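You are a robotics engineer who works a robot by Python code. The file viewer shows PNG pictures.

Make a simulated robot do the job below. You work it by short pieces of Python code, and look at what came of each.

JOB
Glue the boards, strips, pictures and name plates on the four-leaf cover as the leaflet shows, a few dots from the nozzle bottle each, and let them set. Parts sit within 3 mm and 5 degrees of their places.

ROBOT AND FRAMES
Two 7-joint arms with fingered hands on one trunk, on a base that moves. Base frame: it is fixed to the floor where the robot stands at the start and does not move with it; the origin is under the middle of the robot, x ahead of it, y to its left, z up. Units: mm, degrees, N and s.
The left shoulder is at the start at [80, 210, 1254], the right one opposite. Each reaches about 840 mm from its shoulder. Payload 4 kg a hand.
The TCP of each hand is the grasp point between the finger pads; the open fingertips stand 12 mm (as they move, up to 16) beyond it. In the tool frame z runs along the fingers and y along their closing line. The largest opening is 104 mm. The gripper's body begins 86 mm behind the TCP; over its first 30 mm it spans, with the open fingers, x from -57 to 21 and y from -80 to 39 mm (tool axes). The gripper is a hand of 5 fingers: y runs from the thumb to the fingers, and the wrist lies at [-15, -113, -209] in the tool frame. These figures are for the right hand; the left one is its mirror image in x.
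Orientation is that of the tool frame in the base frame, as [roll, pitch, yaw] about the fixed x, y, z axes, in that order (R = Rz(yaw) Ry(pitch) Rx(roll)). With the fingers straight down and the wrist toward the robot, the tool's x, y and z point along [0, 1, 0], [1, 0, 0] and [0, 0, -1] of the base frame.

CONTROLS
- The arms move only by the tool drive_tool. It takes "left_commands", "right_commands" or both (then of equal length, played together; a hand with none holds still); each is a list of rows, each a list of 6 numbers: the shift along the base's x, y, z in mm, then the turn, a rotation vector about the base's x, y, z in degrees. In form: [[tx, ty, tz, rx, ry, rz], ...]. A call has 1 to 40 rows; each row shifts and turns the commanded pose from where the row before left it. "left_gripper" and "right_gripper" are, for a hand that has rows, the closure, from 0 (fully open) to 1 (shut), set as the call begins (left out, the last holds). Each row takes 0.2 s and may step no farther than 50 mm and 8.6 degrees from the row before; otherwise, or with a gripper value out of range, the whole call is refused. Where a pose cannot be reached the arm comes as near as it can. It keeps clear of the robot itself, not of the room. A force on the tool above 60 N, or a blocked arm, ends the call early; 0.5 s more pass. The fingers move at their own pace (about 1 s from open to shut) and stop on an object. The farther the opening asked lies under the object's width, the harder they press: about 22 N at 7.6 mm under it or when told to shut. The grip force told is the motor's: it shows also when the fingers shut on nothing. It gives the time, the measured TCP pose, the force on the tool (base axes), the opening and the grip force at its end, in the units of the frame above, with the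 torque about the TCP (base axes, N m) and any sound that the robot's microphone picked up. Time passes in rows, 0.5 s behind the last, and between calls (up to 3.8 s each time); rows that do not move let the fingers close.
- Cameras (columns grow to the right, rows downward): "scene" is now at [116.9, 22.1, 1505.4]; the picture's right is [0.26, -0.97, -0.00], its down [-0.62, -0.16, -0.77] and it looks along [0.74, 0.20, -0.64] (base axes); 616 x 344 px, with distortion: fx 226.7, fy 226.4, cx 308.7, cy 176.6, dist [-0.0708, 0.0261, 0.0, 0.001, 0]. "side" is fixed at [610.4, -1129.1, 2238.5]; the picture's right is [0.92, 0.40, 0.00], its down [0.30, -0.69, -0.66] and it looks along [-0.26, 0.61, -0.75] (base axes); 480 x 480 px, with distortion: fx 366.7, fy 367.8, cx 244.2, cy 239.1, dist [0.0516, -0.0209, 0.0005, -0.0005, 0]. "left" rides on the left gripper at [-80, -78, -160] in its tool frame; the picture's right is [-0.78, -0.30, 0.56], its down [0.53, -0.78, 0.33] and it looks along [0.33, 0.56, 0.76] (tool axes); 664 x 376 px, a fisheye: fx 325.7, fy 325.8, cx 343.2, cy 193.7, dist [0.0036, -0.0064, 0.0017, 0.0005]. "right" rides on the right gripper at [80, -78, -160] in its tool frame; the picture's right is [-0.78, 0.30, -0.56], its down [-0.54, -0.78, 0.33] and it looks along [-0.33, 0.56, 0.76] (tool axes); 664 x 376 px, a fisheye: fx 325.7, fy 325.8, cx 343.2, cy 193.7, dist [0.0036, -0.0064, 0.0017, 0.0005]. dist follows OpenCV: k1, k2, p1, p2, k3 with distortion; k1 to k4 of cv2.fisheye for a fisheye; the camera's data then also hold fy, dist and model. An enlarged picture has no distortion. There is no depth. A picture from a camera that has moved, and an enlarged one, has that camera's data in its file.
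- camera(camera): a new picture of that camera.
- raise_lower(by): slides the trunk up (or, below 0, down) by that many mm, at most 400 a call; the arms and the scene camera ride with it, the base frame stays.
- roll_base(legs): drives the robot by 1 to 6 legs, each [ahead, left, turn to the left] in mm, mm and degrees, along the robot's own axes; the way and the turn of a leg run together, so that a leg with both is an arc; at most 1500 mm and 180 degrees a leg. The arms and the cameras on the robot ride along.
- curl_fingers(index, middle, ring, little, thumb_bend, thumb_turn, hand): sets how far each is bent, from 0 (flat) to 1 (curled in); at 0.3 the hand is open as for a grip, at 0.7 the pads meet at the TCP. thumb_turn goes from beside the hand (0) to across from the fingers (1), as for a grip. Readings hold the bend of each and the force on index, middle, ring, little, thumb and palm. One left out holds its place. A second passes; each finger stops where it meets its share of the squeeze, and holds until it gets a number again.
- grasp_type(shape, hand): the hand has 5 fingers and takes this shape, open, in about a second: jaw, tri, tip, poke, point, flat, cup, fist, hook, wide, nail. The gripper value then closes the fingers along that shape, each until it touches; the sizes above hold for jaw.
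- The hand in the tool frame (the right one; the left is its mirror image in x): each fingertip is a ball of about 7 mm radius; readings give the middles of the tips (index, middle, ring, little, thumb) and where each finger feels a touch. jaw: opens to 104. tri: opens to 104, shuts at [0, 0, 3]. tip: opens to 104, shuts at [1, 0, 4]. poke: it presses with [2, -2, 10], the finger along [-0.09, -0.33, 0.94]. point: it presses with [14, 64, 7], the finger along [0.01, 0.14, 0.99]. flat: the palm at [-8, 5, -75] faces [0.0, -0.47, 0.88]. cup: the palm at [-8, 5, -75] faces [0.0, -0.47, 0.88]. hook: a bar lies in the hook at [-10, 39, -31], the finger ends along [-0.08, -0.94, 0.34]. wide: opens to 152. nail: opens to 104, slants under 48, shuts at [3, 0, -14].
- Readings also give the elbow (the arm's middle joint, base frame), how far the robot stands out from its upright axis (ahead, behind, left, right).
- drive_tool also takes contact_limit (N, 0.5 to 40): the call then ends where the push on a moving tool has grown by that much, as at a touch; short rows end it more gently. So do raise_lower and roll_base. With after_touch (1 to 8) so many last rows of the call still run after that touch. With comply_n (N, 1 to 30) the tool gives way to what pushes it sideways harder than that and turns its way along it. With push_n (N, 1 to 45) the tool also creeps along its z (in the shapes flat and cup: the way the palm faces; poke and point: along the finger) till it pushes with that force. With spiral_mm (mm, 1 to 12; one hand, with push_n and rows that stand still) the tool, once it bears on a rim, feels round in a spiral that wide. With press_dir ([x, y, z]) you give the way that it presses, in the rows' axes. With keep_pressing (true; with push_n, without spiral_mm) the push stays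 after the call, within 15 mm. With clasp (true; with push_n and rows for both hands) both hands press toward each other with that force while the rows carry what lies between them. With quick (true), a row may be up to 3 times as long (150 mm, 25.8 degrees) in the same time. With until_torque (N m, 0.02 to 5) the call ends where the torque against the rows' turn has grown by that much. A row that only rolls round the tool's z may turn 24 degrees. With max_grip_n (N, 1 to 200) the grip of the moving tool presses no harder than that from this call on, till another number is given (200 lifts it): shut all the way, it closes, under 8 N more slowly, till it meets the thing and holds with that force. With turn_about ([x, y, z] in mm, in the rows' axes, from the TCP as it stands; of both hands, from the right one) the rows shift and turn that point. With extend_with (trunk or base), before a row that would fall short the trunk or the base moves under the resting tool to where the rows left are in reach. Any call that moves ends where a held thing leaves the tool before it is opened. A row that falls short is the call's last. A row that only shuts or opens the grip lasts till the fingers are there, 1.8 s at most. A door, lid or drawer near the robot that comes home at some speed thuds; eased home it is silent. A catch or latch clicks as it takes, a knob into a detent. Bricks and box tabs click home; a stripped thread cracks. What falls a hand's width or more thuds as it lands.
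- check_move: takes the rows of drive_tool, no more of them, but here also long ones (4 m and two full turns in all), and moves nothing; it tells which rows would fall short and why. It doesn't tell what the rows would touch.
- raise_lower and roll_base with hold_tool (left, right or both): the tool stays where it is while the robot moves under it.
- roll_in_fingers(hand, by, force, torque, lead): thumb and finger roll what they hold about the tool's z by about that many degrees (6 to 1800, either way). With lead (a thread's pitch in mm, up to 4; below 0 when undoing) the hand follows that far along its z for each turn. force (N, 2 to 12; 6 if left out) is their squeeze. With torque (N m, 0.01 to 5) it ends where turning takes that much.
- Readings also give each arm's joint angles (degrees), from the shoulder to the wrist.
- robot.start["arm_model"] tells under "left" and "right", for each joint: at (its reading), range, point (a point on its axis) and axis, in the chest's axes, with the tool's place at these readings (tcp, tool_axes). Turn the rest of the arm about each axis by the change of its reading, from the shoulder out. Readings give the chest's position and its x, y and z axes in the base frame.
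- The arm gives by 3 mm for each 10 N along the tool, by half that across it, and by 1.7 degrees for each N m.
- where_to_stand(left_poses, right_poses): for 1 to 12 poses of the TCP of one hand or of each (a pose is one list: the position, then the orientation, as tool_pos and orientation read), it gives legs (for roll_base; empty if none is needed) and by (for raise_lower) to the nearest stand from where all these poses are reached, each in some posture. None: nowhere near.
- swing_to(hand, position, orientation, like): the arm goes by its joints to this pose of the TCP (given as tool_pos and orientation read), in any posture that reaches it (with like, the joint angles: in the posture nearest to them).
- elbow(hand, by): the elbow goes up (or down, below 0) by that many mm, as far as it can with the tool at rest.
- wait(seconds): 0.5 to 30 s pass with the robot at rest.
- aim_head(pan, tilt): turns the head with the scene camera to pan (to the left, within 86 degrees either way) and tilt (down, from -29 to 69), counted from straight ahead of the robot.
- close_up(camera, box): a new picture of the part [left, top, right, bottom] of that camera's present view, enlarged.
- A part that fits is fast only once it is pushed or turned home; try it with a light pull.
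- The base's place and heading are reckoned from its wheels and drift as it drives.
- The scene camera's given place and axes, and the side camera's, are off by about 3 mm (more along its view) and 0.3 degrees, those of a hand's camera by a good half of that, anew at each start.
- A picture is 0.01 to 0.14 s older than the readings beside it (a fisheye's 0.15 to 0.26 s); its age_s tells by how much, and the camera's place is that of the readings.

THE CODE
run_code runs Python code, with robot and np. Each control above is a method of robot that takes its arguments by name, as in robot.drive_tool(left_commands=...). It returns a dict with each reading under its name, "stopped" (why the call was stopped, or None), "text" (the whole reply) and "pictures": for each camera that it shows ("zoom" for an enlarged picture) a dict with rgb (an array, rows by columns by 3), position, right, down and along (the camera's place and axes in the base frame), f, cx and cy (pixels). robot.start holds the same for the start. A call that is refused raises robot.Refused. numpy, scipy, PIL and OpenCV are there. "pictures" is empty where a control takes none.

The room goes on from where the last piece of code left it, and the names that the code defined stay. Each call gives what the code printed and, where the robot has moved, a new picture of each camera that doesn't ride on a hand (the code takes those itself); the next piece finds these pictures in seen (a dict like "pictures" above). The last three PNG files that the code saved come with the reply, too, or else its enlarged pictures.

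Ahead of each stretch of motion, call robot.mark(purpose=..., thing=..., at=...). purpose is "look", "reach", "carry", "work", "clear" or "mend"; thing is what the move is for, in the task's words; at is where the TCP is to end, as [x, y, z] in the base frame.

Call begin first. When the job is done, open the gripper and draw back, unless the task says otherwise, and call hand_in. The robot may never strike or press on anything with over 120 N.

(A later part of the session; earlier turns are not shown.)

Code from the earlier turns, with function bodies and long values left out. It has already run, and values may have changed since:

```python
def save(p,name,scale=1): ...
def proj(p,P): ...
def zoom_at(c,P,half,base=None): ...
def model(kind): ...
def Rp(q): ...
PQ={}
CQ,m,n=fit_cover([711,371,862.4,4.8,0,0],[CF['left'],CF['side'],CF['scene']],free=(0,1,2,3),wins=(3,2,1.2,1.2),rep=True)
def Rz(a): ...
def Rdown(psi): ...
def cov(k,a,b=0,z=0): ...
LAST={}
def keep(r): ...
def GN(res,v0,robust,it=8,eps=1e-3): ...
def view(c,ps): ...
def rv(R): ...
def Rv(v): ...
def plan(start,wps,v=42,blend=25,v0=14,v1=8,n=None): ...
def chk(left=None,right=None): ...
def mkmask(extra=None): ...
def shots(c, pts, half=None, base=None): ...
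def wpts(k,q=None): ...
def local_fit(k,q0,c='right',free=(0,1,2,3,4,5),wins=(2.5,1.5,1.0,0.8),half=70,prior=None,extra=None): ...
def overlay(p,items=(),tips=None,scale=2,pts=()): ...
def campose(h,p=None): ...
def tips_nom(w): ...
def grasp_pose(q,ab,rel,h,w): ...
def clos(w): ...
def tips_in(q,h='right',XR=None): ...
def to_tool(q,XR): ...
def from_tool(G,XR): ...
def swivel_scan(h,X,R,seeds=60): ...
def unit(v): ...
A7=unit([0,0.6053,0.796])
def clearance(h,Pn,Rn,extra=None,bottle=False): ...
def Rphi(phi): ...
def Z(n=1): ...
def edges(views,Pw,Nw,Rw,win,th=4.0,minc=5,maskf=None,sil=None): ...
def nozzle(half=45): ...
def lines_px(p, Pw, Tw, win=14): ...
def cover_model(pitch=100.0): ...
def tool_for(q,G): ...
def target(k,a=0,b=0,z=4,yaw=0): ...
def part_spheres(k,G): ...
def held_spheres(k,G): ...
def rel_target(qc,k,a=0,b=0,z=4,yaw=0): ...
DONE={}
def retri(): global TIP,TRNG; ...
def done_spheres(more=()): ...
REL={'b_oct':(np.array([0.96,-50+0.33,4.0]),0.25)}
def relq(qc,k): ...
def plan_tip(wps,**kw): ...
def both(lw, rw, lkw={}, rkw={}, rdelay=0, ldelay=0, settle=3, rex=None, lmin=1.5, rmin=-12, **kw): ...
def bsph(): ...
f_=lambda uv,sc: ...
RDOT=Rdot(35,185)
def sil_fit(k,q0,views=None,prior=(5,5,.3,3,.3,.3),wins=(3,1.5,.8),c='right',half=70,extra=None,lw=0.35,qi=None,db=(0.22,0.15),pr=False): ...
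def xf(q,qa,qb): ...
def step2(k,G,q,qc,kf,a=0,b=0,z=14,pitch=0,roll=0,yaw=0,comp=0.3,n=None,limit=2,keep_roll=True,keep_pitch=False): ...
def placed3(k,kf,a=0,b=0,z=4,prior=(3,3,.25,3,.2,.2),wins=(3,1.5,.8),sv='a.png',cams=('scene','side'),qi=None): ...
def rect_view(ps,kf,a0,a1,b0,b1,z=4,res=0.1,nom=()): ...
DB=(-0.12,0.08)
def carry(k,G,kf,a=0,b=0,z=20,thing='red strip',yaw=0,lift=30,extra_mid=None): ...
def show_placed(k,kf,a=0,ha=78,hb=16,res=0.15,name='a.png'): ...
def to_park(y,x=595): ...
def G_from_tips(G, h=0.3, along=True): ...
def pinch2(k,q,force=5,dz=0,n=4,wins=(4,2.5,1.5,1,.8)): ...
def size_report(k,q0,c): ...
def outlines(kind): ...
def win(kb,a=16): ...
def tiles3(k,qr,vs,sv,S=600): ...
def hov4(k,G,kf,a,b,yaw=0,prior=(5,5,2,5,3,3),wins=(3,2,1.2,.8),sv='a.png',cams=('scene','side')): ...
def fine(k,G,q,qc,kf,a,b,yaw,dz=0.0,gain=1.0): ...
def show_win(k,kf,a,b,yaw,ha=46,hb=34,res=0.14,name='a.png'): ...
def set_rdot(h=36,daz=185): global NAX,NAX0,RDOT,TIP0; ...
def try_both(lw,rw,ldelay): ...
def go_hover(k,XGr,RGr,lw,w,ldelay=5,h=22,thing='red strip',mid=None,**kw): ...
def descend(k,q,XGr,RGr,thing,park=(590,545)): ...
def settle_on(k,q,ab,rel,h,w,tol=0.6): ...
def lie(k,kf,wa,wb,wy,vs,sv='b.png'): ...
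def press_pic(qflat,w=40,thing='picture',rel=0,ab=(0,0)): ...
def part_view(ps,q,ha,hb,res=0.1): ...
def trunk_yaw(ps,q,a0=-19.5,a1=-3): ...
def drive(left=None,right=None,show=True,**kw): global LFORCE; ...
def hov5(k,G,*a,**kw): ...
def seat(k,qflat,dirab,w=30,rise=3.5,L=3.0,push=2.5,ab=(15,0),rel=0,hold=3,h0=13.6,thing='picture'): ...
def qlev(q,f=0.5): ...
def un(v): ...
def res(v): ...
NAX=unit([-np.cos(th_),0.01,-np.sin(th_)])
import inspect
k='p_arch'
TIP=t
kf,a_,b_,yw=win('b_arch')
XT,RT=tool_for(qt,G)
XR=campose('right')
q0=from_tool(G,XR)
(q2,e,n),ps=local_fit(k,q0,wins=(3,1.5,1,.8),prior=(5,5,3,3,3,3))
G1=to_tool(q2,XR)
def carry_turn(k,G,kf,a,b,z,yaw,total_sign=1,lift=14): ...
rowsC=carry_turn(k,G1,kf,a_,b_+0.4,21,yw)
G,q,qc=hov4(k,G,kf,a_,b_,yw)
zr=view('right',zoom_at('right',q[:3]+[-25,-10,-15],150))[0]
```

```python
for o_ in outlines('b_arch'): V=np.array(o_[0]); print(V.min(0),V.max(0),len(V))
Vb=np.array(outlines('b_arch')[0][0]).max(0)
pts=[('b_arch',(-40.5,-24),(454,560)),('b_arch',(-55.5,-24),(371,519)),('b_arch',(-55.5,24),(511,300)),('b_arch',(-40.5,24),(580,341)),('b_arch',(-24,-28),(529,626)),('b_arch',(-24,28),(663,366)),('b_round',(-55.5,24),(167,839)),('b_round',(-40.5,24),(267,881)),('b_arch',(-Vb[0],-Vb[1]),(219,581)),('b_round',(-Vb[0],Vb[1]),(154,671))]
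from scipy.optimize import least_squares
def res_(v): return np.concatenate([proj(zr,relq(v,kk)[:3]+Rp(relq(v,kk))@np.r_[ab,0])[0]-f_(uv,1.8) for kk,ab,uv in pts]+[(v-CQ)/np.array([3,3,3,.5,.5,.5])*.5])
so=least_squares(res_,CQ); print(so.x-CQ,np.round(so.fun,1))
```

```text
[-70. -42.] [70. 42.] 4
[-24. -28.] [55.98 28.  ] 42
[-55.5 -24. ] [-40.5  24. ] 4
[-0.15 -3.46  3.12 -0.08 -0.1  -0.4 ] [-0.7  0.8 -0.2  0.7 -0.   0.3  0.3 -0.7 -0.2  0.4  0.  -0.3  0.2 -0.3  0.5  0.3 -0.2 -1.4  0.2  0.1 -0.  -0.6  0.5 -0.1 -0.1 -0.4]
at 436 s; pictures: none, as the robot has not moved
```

```python
QC0=so.x.copy()
def ref_fit(ps,extra=None,more=(),prior=(2.5,2.5,2,0.3,0.15,0.15),q0=None,use=None,wins=None):
    for k in REL: DONE[k]=relq(CQ,k)
    P,N,I=cover_model(); Tn=np.cross([0,0,1],N); q=(CQ if q0 is None else q0).copy(); pos=ps[0]['position']; pxmm=ps[0]['f']/np.linalg.norm(pos-q[:3])
    mk_b=mkmask(extra); S=done_spheres(more); mk_l=mkmask(S if extra is None else np.vstack([extra,S]))
    for w in (wins or (4,2.5,1.2,0.7)):
        R=Rp(q); Pw=P@R.T+q[:3]; kp=np.where(mk_l(ps[0],Pw))[0]; o=[x for p in ps for x in lines_px(p,Pw[kp],Tn[kp]@R.T,max(5,min(20,w*4)))]
        Ls=[P[kp[a]] for a,b in o]; ns=[b for a,b in o]; nl=len(Ls)
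        for k in REL:
            if k[0]!='b' or (use is not None and k not in use): continue
            Pm,Nm,_=model(k); qk=relq(q,k); Rk=Rp(qk)
            for i,dz,_,Xo,Tw,_,_ in edges([ps],Pm@Rk.T+qk[:3],Nm@Rk.T,Rk,w,maskf=mk_b):
                Ls.append(REL[k][0]+Rz(REL[k][1])@Pm[i]); ns.append(unit(np.cross(Xo-pos,Tw)))
        Ls=np.array(Ls); ns=np.array(ns); sg=max(0.12,w/5)
        def res(v): return np.r_[((Ls@Rp(v).T+v[:3]-pos)*ns).sum(1)/sg,(v-CQ)/prior]
        q,r,sd=GN(res,q,np.r_[np.ones(len(Ls),bool),np.zeros(6,bool)])
    return q,round(float(np.median(abs(r[:-6]))*sg),3),(nl,len(Ls)-nl)
def cover_rel(extra=None,more=(),half=85,rad=170):
    global QC0
    X,R=campose('right'); W=np.vstack([wpts('cover')[::3]]+[wpts(k,relq(CQ,k))[::5] for k in REL if k[0]=='b']); W=W[np.linalg.norm(W[:,:2]-X[:2]-R[:2,0]*30,axis=1)<rad]; ps=view('right',shots('right',W,half))
    c=[ref_fit(ps,extra,more)]+([] if QC0 is None else [ref_fit(ps,extra,more,q0=QC0,wins=w_) for w_ in((3,2,1.2,.7),(1.2,.7))])
    b=min(c,key=lambda t:t[1]/sum(t[2])); QC0=b[0].copy(); return b,ps
(qc,e,n),ps=cover_rel(held_spheres(k,G1)); print(qc-CQ,e,n)
save(overlay(zr,[(kk,relq(qc,kk),(255,0,255)) for kk in ('b_arch','b_round','s1','p_round')],scale=1.5),'b.png')
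G,q,qc=hov4(k,G1,kf,a_,b_,yw)
```

```text
[-0.38 -3.42  2.63 -0.05 -0.02 -0.44] 0.045 (2, 235)
cover [-0.48 -3.45  2.97 -0.08 -0.08 -0.54] 0.06 (2, 234)
 one view  [ 0.43  2.79 21.14] [0.9  0.28 0.77] 0.01 54
 all views [ 0.49  2.99 20.57] [1.21 0.45 0.05] 0.05 134 shift [0.03 0.29 0.54] turn [-0.46  0.07 -0.2 ] tips [-0.8  -2.01  1.86]
at 436 s; pictures: b.png, a.png
```

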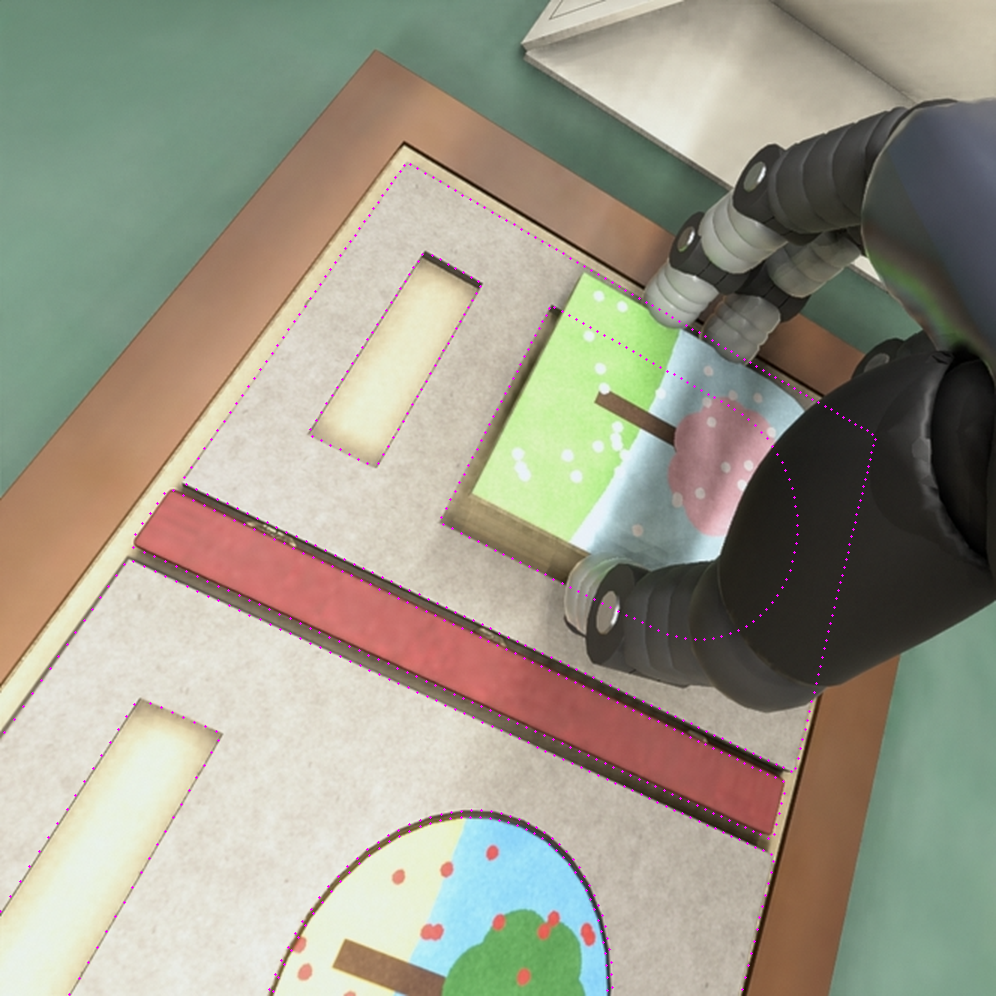

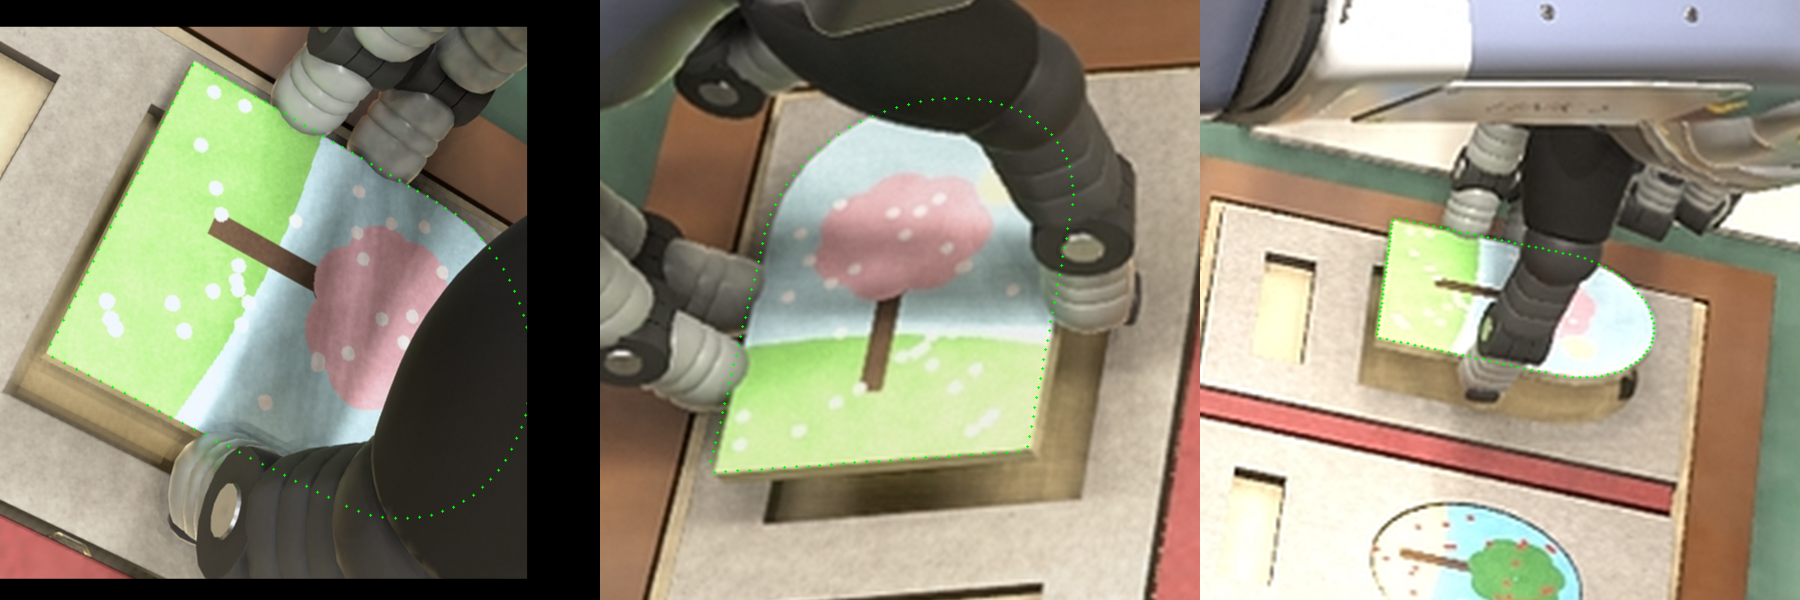

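```python
step2(k,G,q,qc,kf,a_,b_,z=14.8,yaw=yw,keep_roll=True)
G,q,qc=hov4(k,G,kf,a_,b_,yw)
```

```text
cmd [-0.24 -2.77 -5.81] [ 0.04 -0.44 -0.05] got [ 0.14 -2.79 -7.35] [-0.12 -0.5  -0.03] F [0.35, 0.46, 0.55] [[8.6, 26.0, 3.7], [-10.4, 25.4, 6.3], None, None, [-0.6, -28.5, 3.7]] t=437.1
cover [-0.37 -2.39  1.77 -0.07 -0.17 -0.5 ] 0.053 (0, 288)
 one view  [ 0.29 -0.79 14.35] [ 1.13 -0.11  0.79] 0.01 56
 all views [ 0.21 -0.99 15.07] [ 0.49 -0.56 -0.15] 0.04 147 shift [ 0.18 -0.2  -0.72] turn [ 0.5  -0.59  0.25] tips [-1.06 -2.45  0.91]
at 437 s; pictures: scene, side, a.png
```

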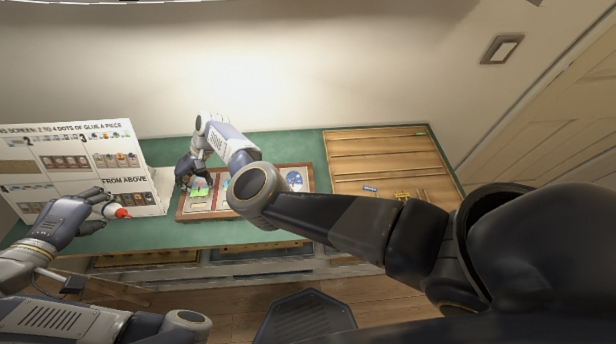

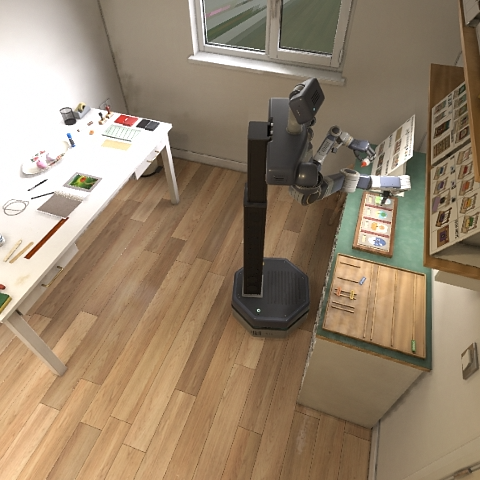

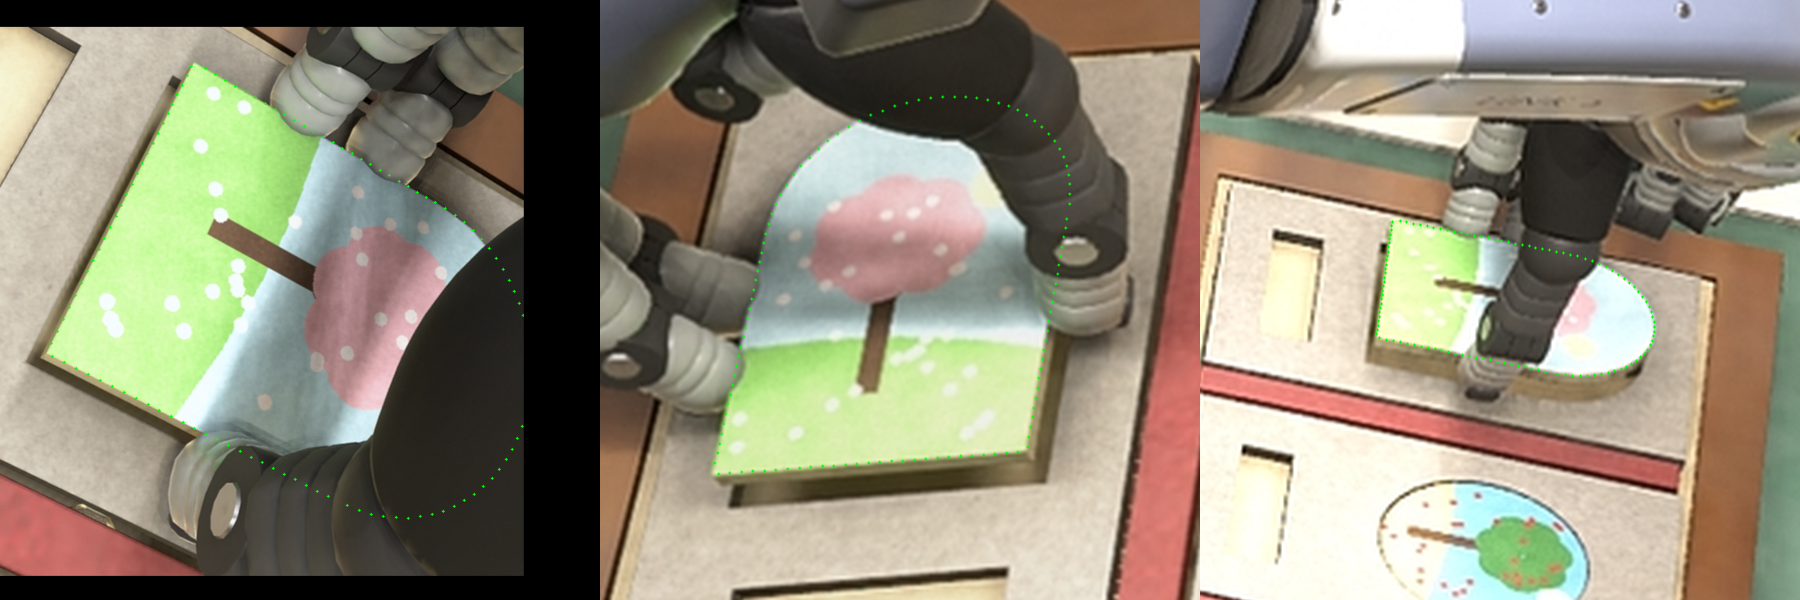

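```python
fine(k,G,q,qc,kf,a_,b_,yw,dz=0.3,gain=0.9)
G,q,qc=hov4(k,G,kf,a_,b_,yw)
```

```text
cmd [-0.19  0.89  0.3 ] 0 F [-0.13, 0.24, 0.57] t=438.1
cover [ 0.28 -1.25  2.44 -0.01 -0.2  -0.57] 0.065 (0, 258)
 one view  [-0.43  0.15 15.03] [ 0.69 -0.46  0.74] 0.01 55
 all views [-0.46  0.11 15.3 ] [ 0.47 -0.68 -0.13] 0.03 148 shift [ 0.08 -0.22 -0.28] turn [ 0.05 -0.08  0.06] tips [-1.31 -4.04  0.6 ]
at 438 s; pictures: scene, side, a.png
```

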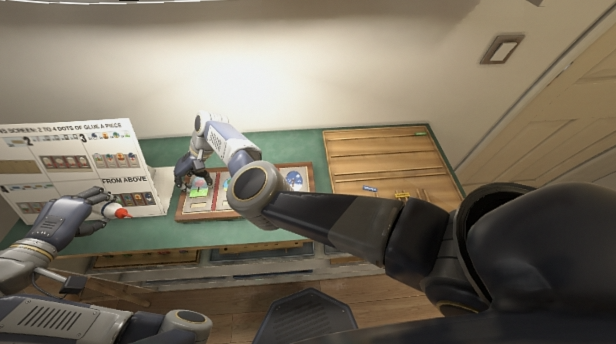

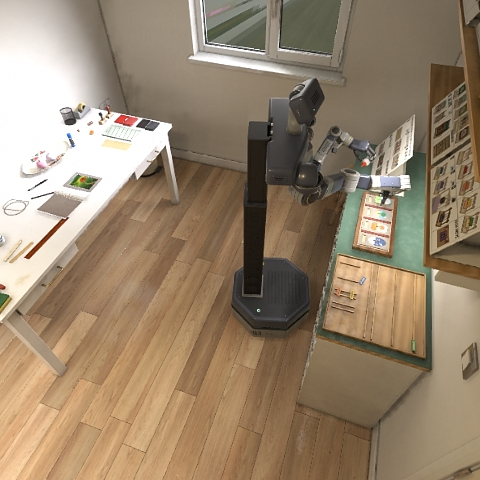

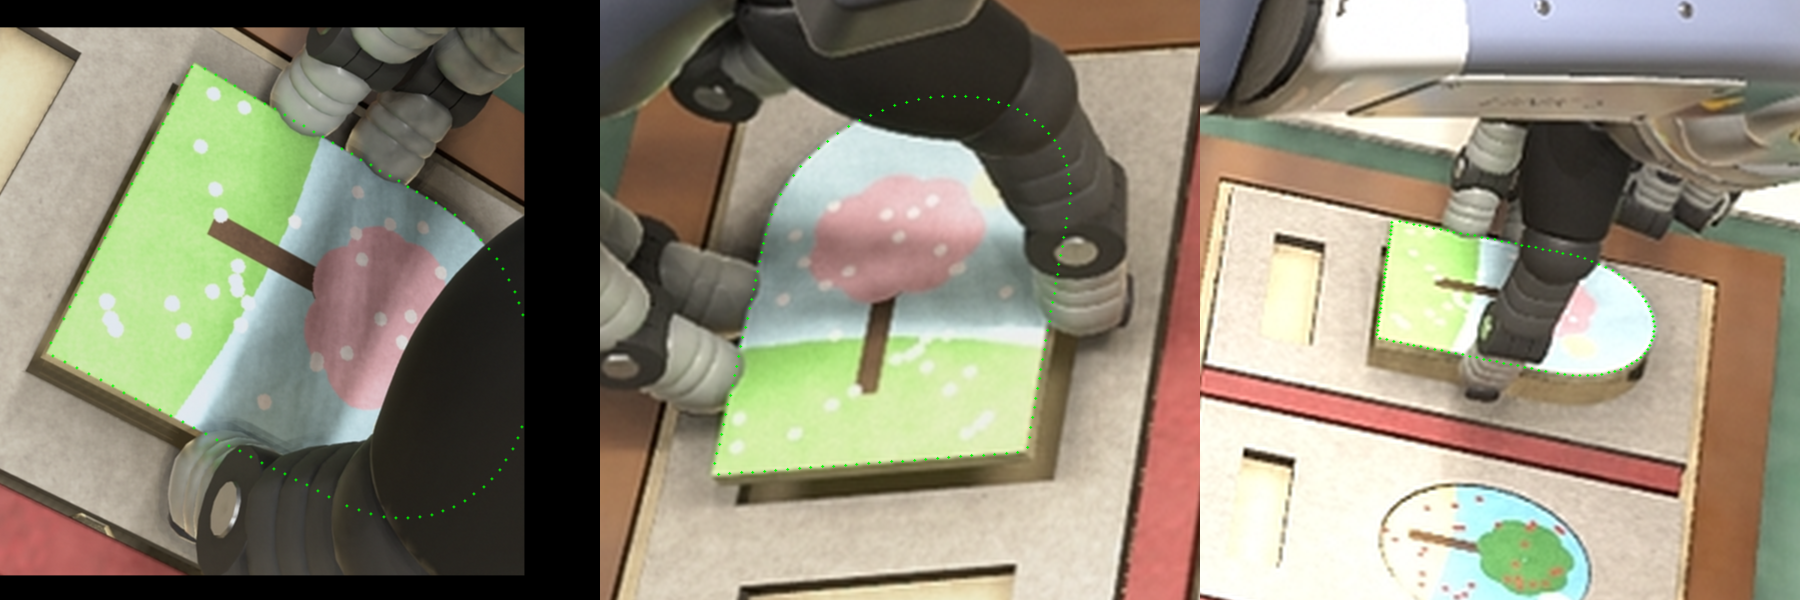

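```python
r=drive(right=Z(3),right_gripper=clos(58),show=False); print(r['clock'],r['right_grip_width'],r['right_mean force'],r['right_finger forces'])
qc,vs=show_win(k,kf,a_,b_,yw)
```

```text
439.5 57.9 [0.14, -0.19, 0.41] [0.0, 0.5, 0.1, 0.0, 0.0, 0.0]
at 440 s; pictures: scene, side, a.png
```

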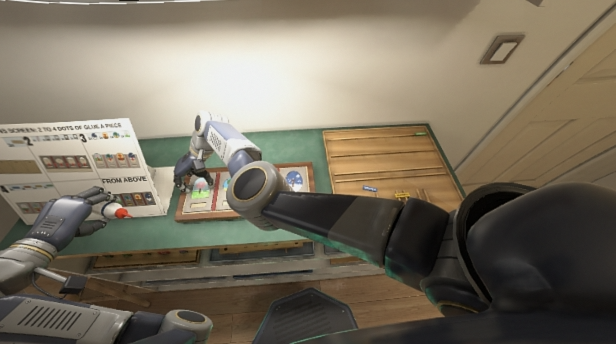

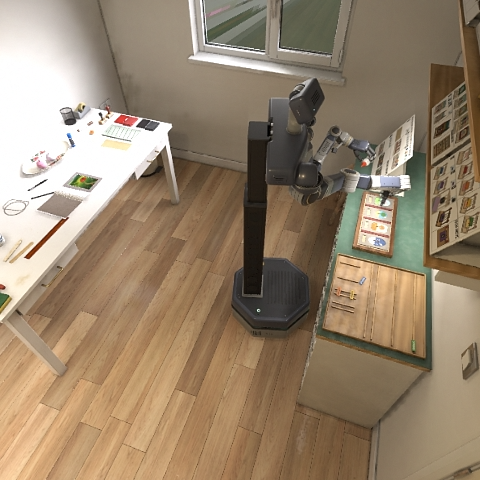

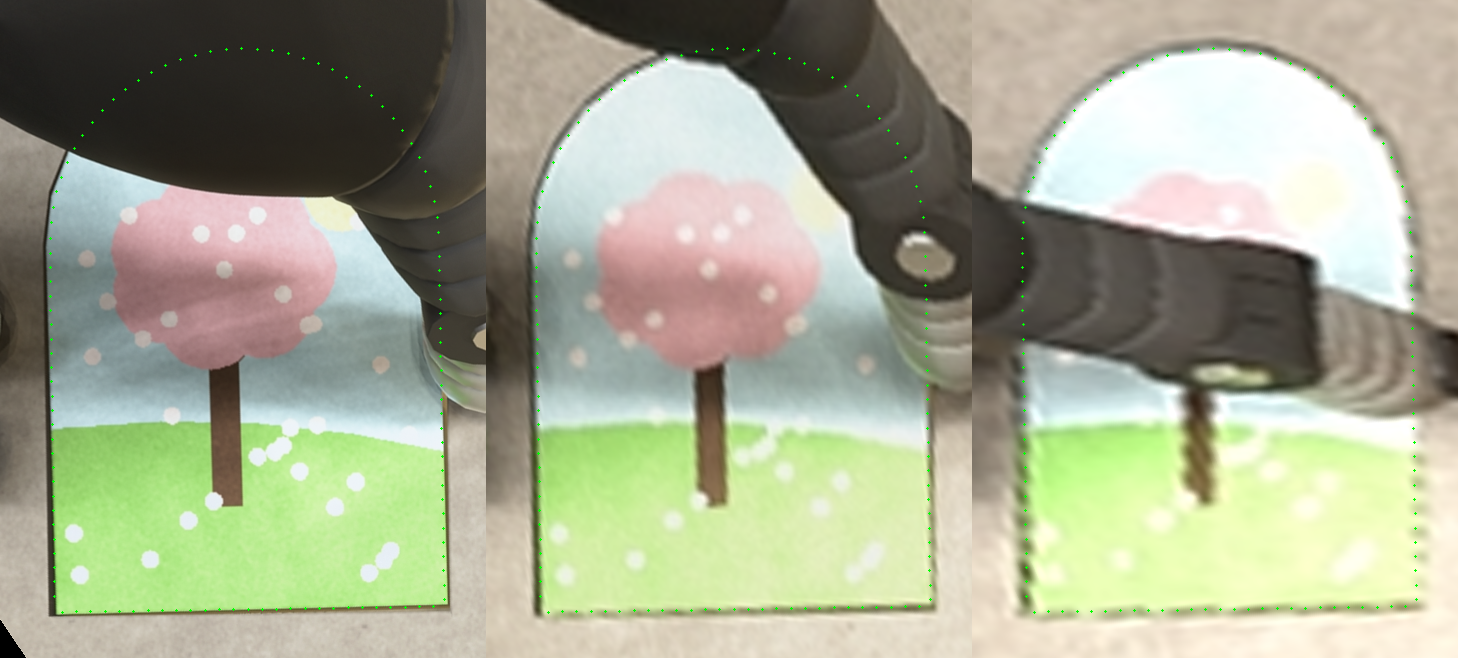

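```python
qflat=rel_target(qc,kf,a_,b_,4,yw)
Xp,Rp_=grasp_pose(qflat,(0,0),90,9.2,26); X,R=campose('right'); print(Xp-X,rv(Rp_@R.T))
r=press_pic(qflat,w=26,thing='spring picture',rel=90,ab=(0,0))
REL[k]=(np.array([a_-0.3,150+b_-0.1,4.]),yw)
qc,vs=show_win(k,kf,a_,b_,yw); retri()
```

```text
[ 8.57 -1.44 -1.71] [ 4.52 -7.19 -1.48]
press 444.2 None ['a touch in row 8; it went on from row 9'] [709.9, 517.2, 892.1] 25.8
retri [-71.22  -0.9  -22.15] 156.06911783011444 [0.4, 0.4] was [-70.69  -1.85 -24.84] 153.29120932038384
at 444 s; pictures: scene, side, a.png
```

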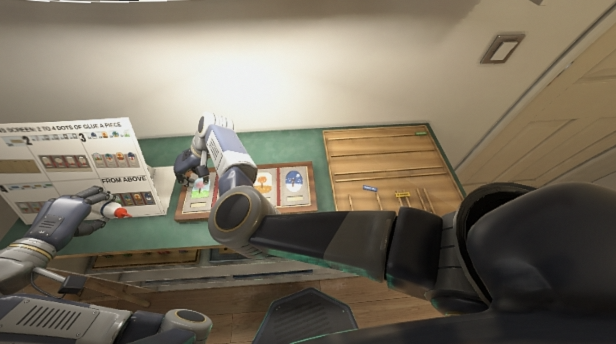

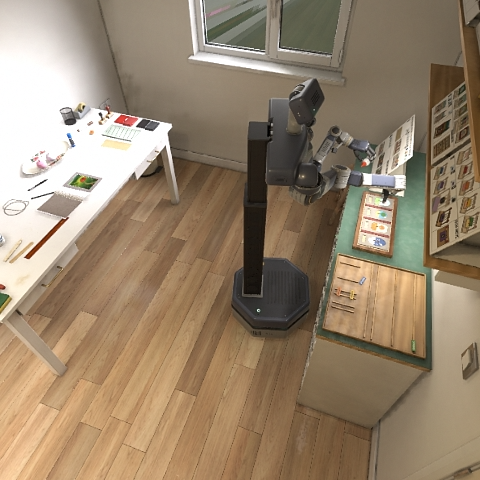

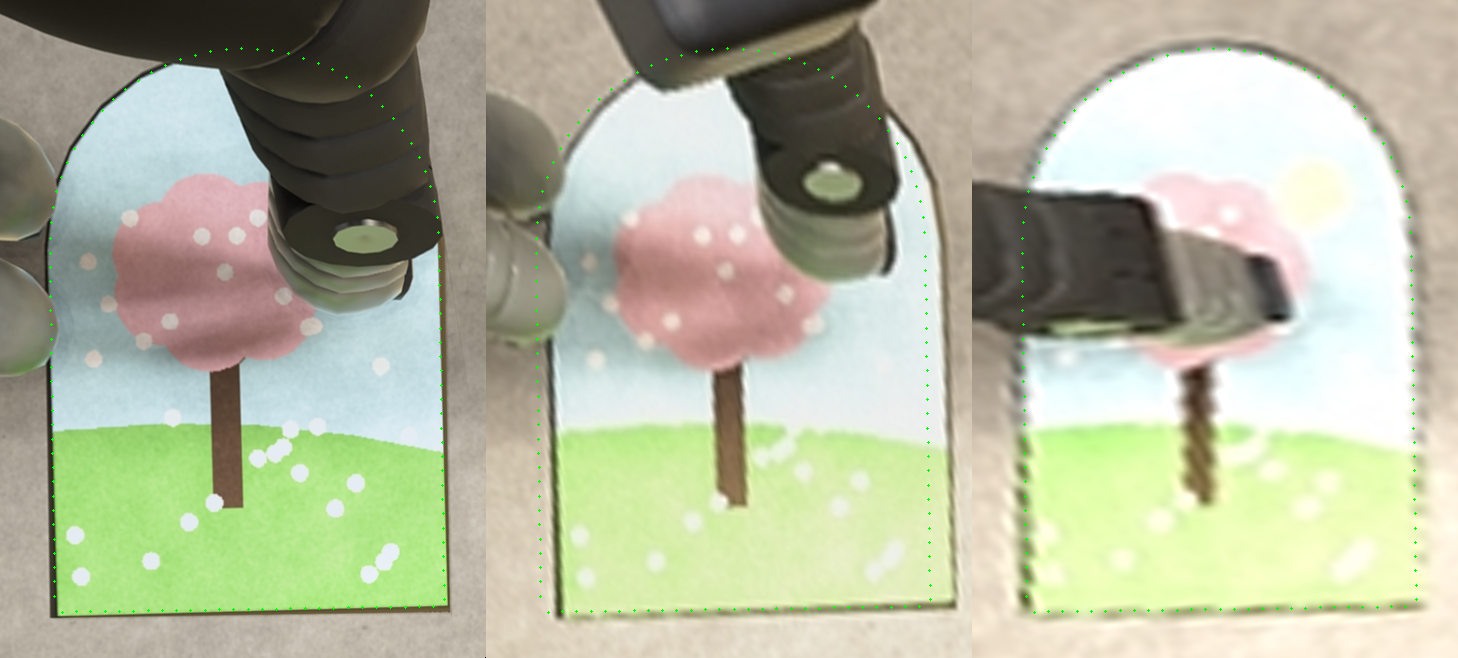

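```python
for kk in ('b_arch','b_round','b_oct','b_oval'): print(kk,win(kk,-48))
zs_=view('scene',zoom_at('scene',np.array([680,-80,850.]),50))[0]; zd_=view('side',zoom_at('side',np.array([680,-80,850.]),32))[0]
ov=[(kk,PQ[kk],(255,0,255)) for kk in('n_winter','n_summer','n_autumn')]
save(overlay(zs_,ov,scale=2),'a.png'); save(overlay(zd_,ov,scale=2),'b.png')
set_rdot(36,185); R185=RDOT.copy(); Xl,Rl=campose('left')
for kf_ in range(4):
    for daz in (100,115,130,145,160,185):
        set_rdot.__globals__['RDOT']=Rz(daz-185)@R185; Rd=Rz(daz-185)@R185; Xd=cov(kf_,-48,14,1.6)-Rd@TIP
        print(kf_,daz,{a:b[0] for a,b in clearance('left',[Xd],[Rd]).items()},(Xd+Rd@[15,-113,-209]).round())
RDOT=R185
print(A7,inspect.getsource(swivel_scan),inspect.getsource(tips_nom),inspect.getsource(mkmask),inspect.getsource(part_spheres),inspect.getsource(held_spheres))
```

```text
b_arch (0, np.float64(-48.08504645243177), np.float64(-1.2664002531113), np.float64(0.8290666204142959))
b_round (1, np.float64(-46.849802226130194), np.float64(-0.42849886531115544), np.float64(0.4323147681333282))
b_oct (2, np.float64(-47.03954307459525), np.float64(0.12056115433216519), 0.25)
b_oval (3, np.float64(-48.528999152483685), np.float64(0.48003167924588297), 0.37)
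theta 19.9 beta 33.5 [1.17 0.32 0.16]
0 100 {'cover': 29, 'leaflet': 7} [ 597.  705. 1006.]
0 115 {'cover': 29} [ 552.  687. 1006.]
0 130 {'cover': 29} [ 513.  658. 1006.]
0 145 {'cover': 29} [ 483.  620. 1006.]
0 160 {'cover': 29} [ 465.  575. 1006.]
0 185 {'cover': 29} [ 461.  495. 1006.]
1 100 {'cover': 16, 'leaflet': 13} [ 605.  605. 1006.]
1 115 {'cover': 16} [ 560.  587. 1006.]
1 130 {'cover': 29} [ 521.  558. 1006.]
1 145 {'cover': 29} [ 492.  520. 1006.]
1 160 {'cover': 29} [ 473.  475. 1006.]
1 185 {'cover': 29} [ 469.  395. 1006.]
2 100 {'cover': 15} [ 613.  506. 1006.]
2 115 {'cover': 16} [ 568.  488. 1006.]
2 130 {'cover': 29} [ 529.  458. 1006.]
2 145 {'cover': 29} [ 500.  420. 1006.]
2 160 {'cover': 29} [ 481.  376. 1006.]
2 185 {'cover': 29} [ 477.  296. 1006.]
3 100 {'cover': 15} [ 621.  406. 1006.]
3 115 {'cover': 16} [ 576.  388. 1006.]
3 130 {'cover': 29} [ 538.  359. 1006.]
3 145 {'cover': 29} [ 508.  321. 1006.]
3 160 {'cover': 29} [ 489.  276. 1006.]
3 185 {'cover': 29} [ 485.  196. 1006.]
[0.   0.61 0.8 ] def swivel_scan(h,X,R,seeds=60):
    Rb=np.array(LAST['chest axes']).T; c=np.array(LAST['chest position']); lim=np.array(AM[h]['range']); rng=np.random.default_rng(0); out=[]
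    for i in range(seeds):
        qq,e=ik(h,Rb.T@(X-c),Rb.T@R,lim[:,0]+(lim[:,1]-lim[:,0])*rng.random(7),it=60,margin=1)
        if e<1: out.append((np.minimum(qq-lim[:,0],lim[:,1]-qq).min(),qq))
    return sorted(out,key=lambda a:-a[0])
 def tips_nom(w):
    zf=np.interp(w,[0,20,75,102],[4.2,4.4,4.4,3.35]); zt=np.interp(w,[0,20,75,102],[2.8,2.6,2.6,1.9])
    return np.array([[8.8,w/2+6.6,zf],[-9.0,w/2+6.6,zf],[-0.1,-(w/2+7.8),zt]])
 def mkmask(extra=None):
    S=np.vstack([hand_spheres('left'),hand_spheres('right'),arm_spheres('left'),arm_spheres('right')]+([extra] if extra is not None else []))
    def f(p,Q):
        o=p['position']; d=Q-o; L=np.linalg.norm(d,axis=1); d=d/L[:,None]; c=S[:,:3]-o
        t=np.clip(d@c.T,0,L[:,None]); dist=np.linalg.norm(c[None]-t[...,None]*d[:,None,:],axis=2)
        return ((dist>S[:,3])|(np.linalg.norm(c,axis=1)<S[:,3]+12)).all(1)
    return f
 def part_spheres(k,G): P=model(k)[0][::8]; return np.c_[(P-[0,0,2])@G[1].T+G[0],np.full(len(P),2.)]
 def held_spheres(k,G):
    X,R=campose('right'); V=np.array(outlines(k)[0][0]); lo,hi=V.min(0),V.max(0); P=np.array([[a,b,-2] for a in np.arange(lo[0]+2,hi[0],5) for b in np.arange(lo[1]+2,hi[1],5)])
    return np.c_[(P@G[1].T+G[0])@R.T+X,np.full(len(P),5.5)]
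at 444 s; pictures: a.png, b.png
```

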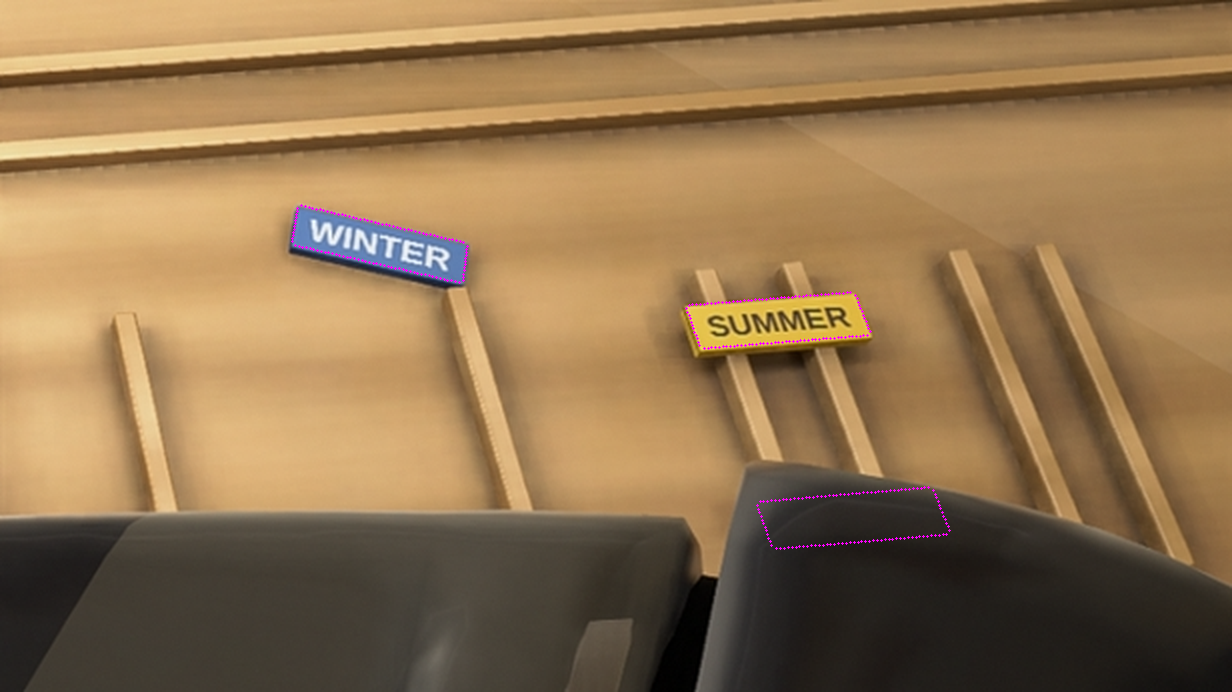

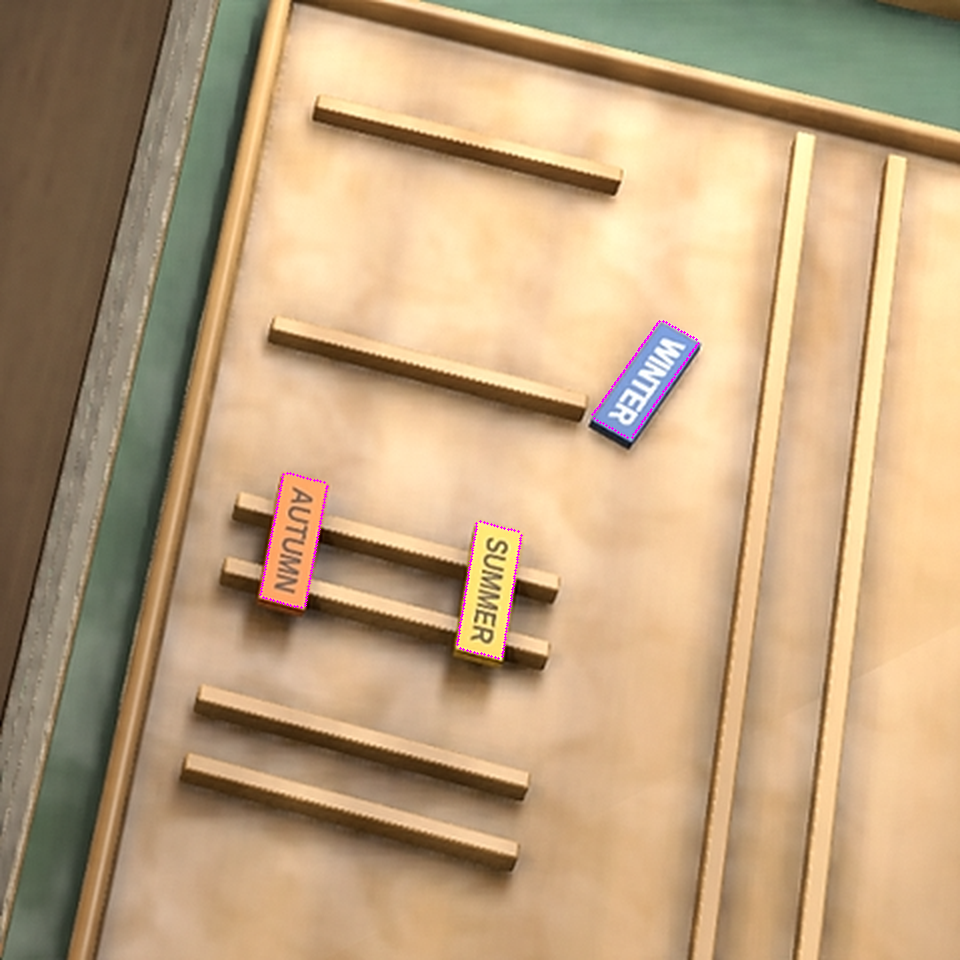

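```python
RPARK=R185@Rv(A7*-85)
set_rdot(38,115); DAZ=115
def slot(kb): return win(kb,-48)
def tip_goal(kf,a,b,z):
    d=Rz(DAZ)@[1.,0,0]; return cov(kf,a,b,z)-2.6*d-0.8*np.array([d[1],-d[0],0])
kf,a_,b_,yw=slot('b_oval'); P=tip_goal(kf,a_,b_-14,0)
X,R=campose('left'); T0=X+R@TIP; print(T0,[ (p,round(np.linalg.norm(rv(Rphi(p)@R.T))),(Rphi(p)@NAX).round(2)) for p in (0,-25,-45,-60,-85)])
lw=[(np.r_[T0[:2]*.15+P[:2]*.85,P[2]+65],Rv(rv(R@RDOT.T)*.15)@RDOT),(P+[0,0,32],RDOT),(P+[0,0,11],RDOT)]
lr,lP,lR=plan_tip(lw); print(len(lr),clearance('left',lP[3:],lR[3:],bsph()))
k='n_winter'; q=PQ[k]; RGr=Rdown(q[3]); XGr=np.r_[q[:2],845.8-6]-RGr@[3,0,0]
Xr,Rr=campose('right'); u=unit(np.r_[XGr[:2]-Xr[:2],0]); h=26
rw=[(Xr+u*10+[0,0,12],None),(Xr+u*60+[0,0,24],None),(XGr-u*60+[0,0,h+45],RGr),(XGr+[0,0,h+16],RGr),(XGr+[0,0,h],RGr)]
rr,rP,rR=plan((Xr,Rr),rw); print(len(rr),clearance('right',rP[2:],rR[2:]))
for dl in (3,6,10): print(dl,chk(np.vstack([Z(dl),lr]),rr)[:420])
```

```text
theta 19.9 beta 34.2 [  0.4    0.69 -70.  ]
[544.12 588.63 999.77] [(0, 122, array([-0.24,  0.51, -0.83])), (-25, 103, array([-0.61,  0.35, -0.71])), (-45, 90, array([-0.83,  0.21, -0.51])), (-60, 81, array([-0.94,  0.1 , -0.32])), (-85, 70, array([-1.  , -0.05,  0.07]))]
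21 {'bench': (29, 18, 19), 'cover': (5, 18, 19)}
20 {'bench': (12, 18, 1), 'tray': (-5, 18, 1)}
3 every row is in reach
left fingertips at the last pose, as now bent (base frame): [[676.0, 144.0, 921.0], [675.0, 138.0, 936.0], [633.0, 190.0, 972.0], [629.0, 191.0, 984.0], [703.0, 179.0, 943.0]]
right fingertips at the last pose, as now bent (base frame): [[736.0, -28.0, 861.0], [732.0, -45.0, 861.0], [701.0, -54.0, 921.0], [698.0, -64.0, 928.0], [693.0, -26.0, 863.0]]
6 every row is in reach
left fingertips at the last pose, as now bent (base frame): [[676.0, 144.0, 921.0], [675.0, 138.0, 936.0], [633.0, 190.0, 972.0], [629.0, 191.0, 984.0], [703.0, 179.0, 943.0]]
right fingertips at the last pose, as now bent (base frame): [[736.0, -28.0, 861.0], [732.0, -45.0, 861.0], [701.0, -54.0, 921.0], [698.0, -64.0, 928.0], [693.0, -26.0, 863.0]]
10 every row is in reach
left fingertips at the last pose, as now bent (base frame): [[676.0, 144.0, 921.0], [675.0, 138.0, 936.0], [633.0, 190.0, 972.0], [629.0, 191.0, 984.0], [703.0, 179.0, 943.0]]
right fingertips at the last pose, as now bent (base frame): [[736.0, -28.0, 861.0], [732.0, -45.0, 861.0], [701.0, -54.0, 921.0], [698.0, -64.0, 928.0], [693.0, -26.0, 863.0]]
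at 444 s; pictures: scene, side
```

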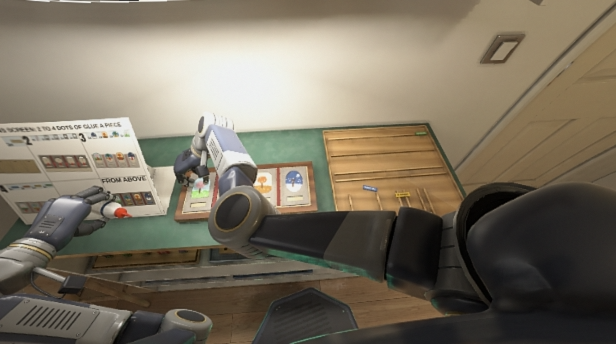

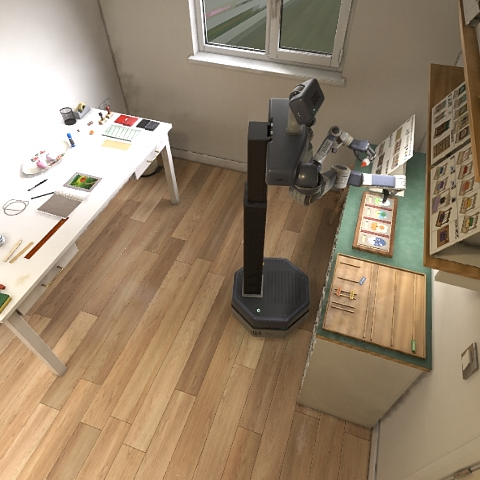

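```python
robot.mark(purpose='reach',thing='WINTER name plate',at=[float(v) for v in XGr+[0,0,h]])
r=robot.grasp_type(shape='nail',hand='right'); keep(r)
r=both(lw,rw,ldelay=6,right_gripper=clos(24))
print(LAST['right_fingertips'])
q2,e,n=sil_fit(k,q,db=DB,prior=(5,5,2,3,.3,.3),pr=True); print(q2,e,n); print(tips_in(q2))
save(overlay(view('right',zoom_at('right',q[:3]+[0,0,10],110))[0],[(k,q2,(255,0,255))],scale=1.4),'a.png')
t,z=nozzle(70); print(t,TIP); X,R=campose('left'); P=X+R@t; print((P-cov(kf,a_,b_))@Rz(CQ[3]))
save(overlay(z,[('b_oval',relq(CQ,'b_oval'),(255,0,255))],scale=1.4),'b.png')
```

```text
L 30 {'bench': (29, 18, 19), 'cover': (5, 18, 19)}
R 23 {'bench': (12, 18, 1), 'tray': (-5, 18, 1)}
t=452.1 stop=None
 l [685.9, 158.0, 935.6] [-118.9, -69.7, -97.2] F[0.0, 0.0, -0.1] w=31.7 gf=6.6 ff=[3.4, 3.1, 0.1, 0.0, 6.3, 0.0] q=[-29, 14, 4, 85, 66, -71, -172]
 r [715.4, -30.4, 865.5] [-179.8, -0.1, 75.2] F[-0.4, -0.5, -1.0] w=23.7 gf=0.0 ff=[0.1, 0.0, 0.0, 0.0, 0.1, 0.1] q=[-49, 59, 118, 116, -20, -57, -54]
 left_mean force: [-0.19, 0.08, -1.01] | left_touch: [[-7.6, 15.7, 2.9], [9.1, 16.2, 4.5], -, -, [-0.3, -20.9, 2.2]] | right_mean force: [-0.06, -0.19, 0.12] | left joints allow a turn about the tool's z of: [50.0, -110.0] | right joints allow a turn about the tool's z of: [40.0, -80.0]
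[[2.6, 19.3, -13.7], [-8.7, -4.3, -46.9], [-24.9, -6.7, -55.0], [-36.6, -8.4, -62.0], [3.2, -19.9, -15.0]]
bias 0.031853254637247454 n [np.int64(52), np.int64(32), np.int64(21), np.int64(0)] sd [0.2  0.27 0.6  0.13 0.12 0.12 0.03]
[712.52 -28.72 854.18 -14.84  -0.04   0.01] 0.056 105
[[ 22.37   1.65  26.23]
 [ -1.1   -9.68  59.51]
 [-16.82   2.19  27.66]]
[-70.1    0.45 -23.  ] [-71.22  -0.9  -22.15]
[ -1.63 -18.71  10.67]
at 452 s; pictures: scene, side, a.png, b.png
```

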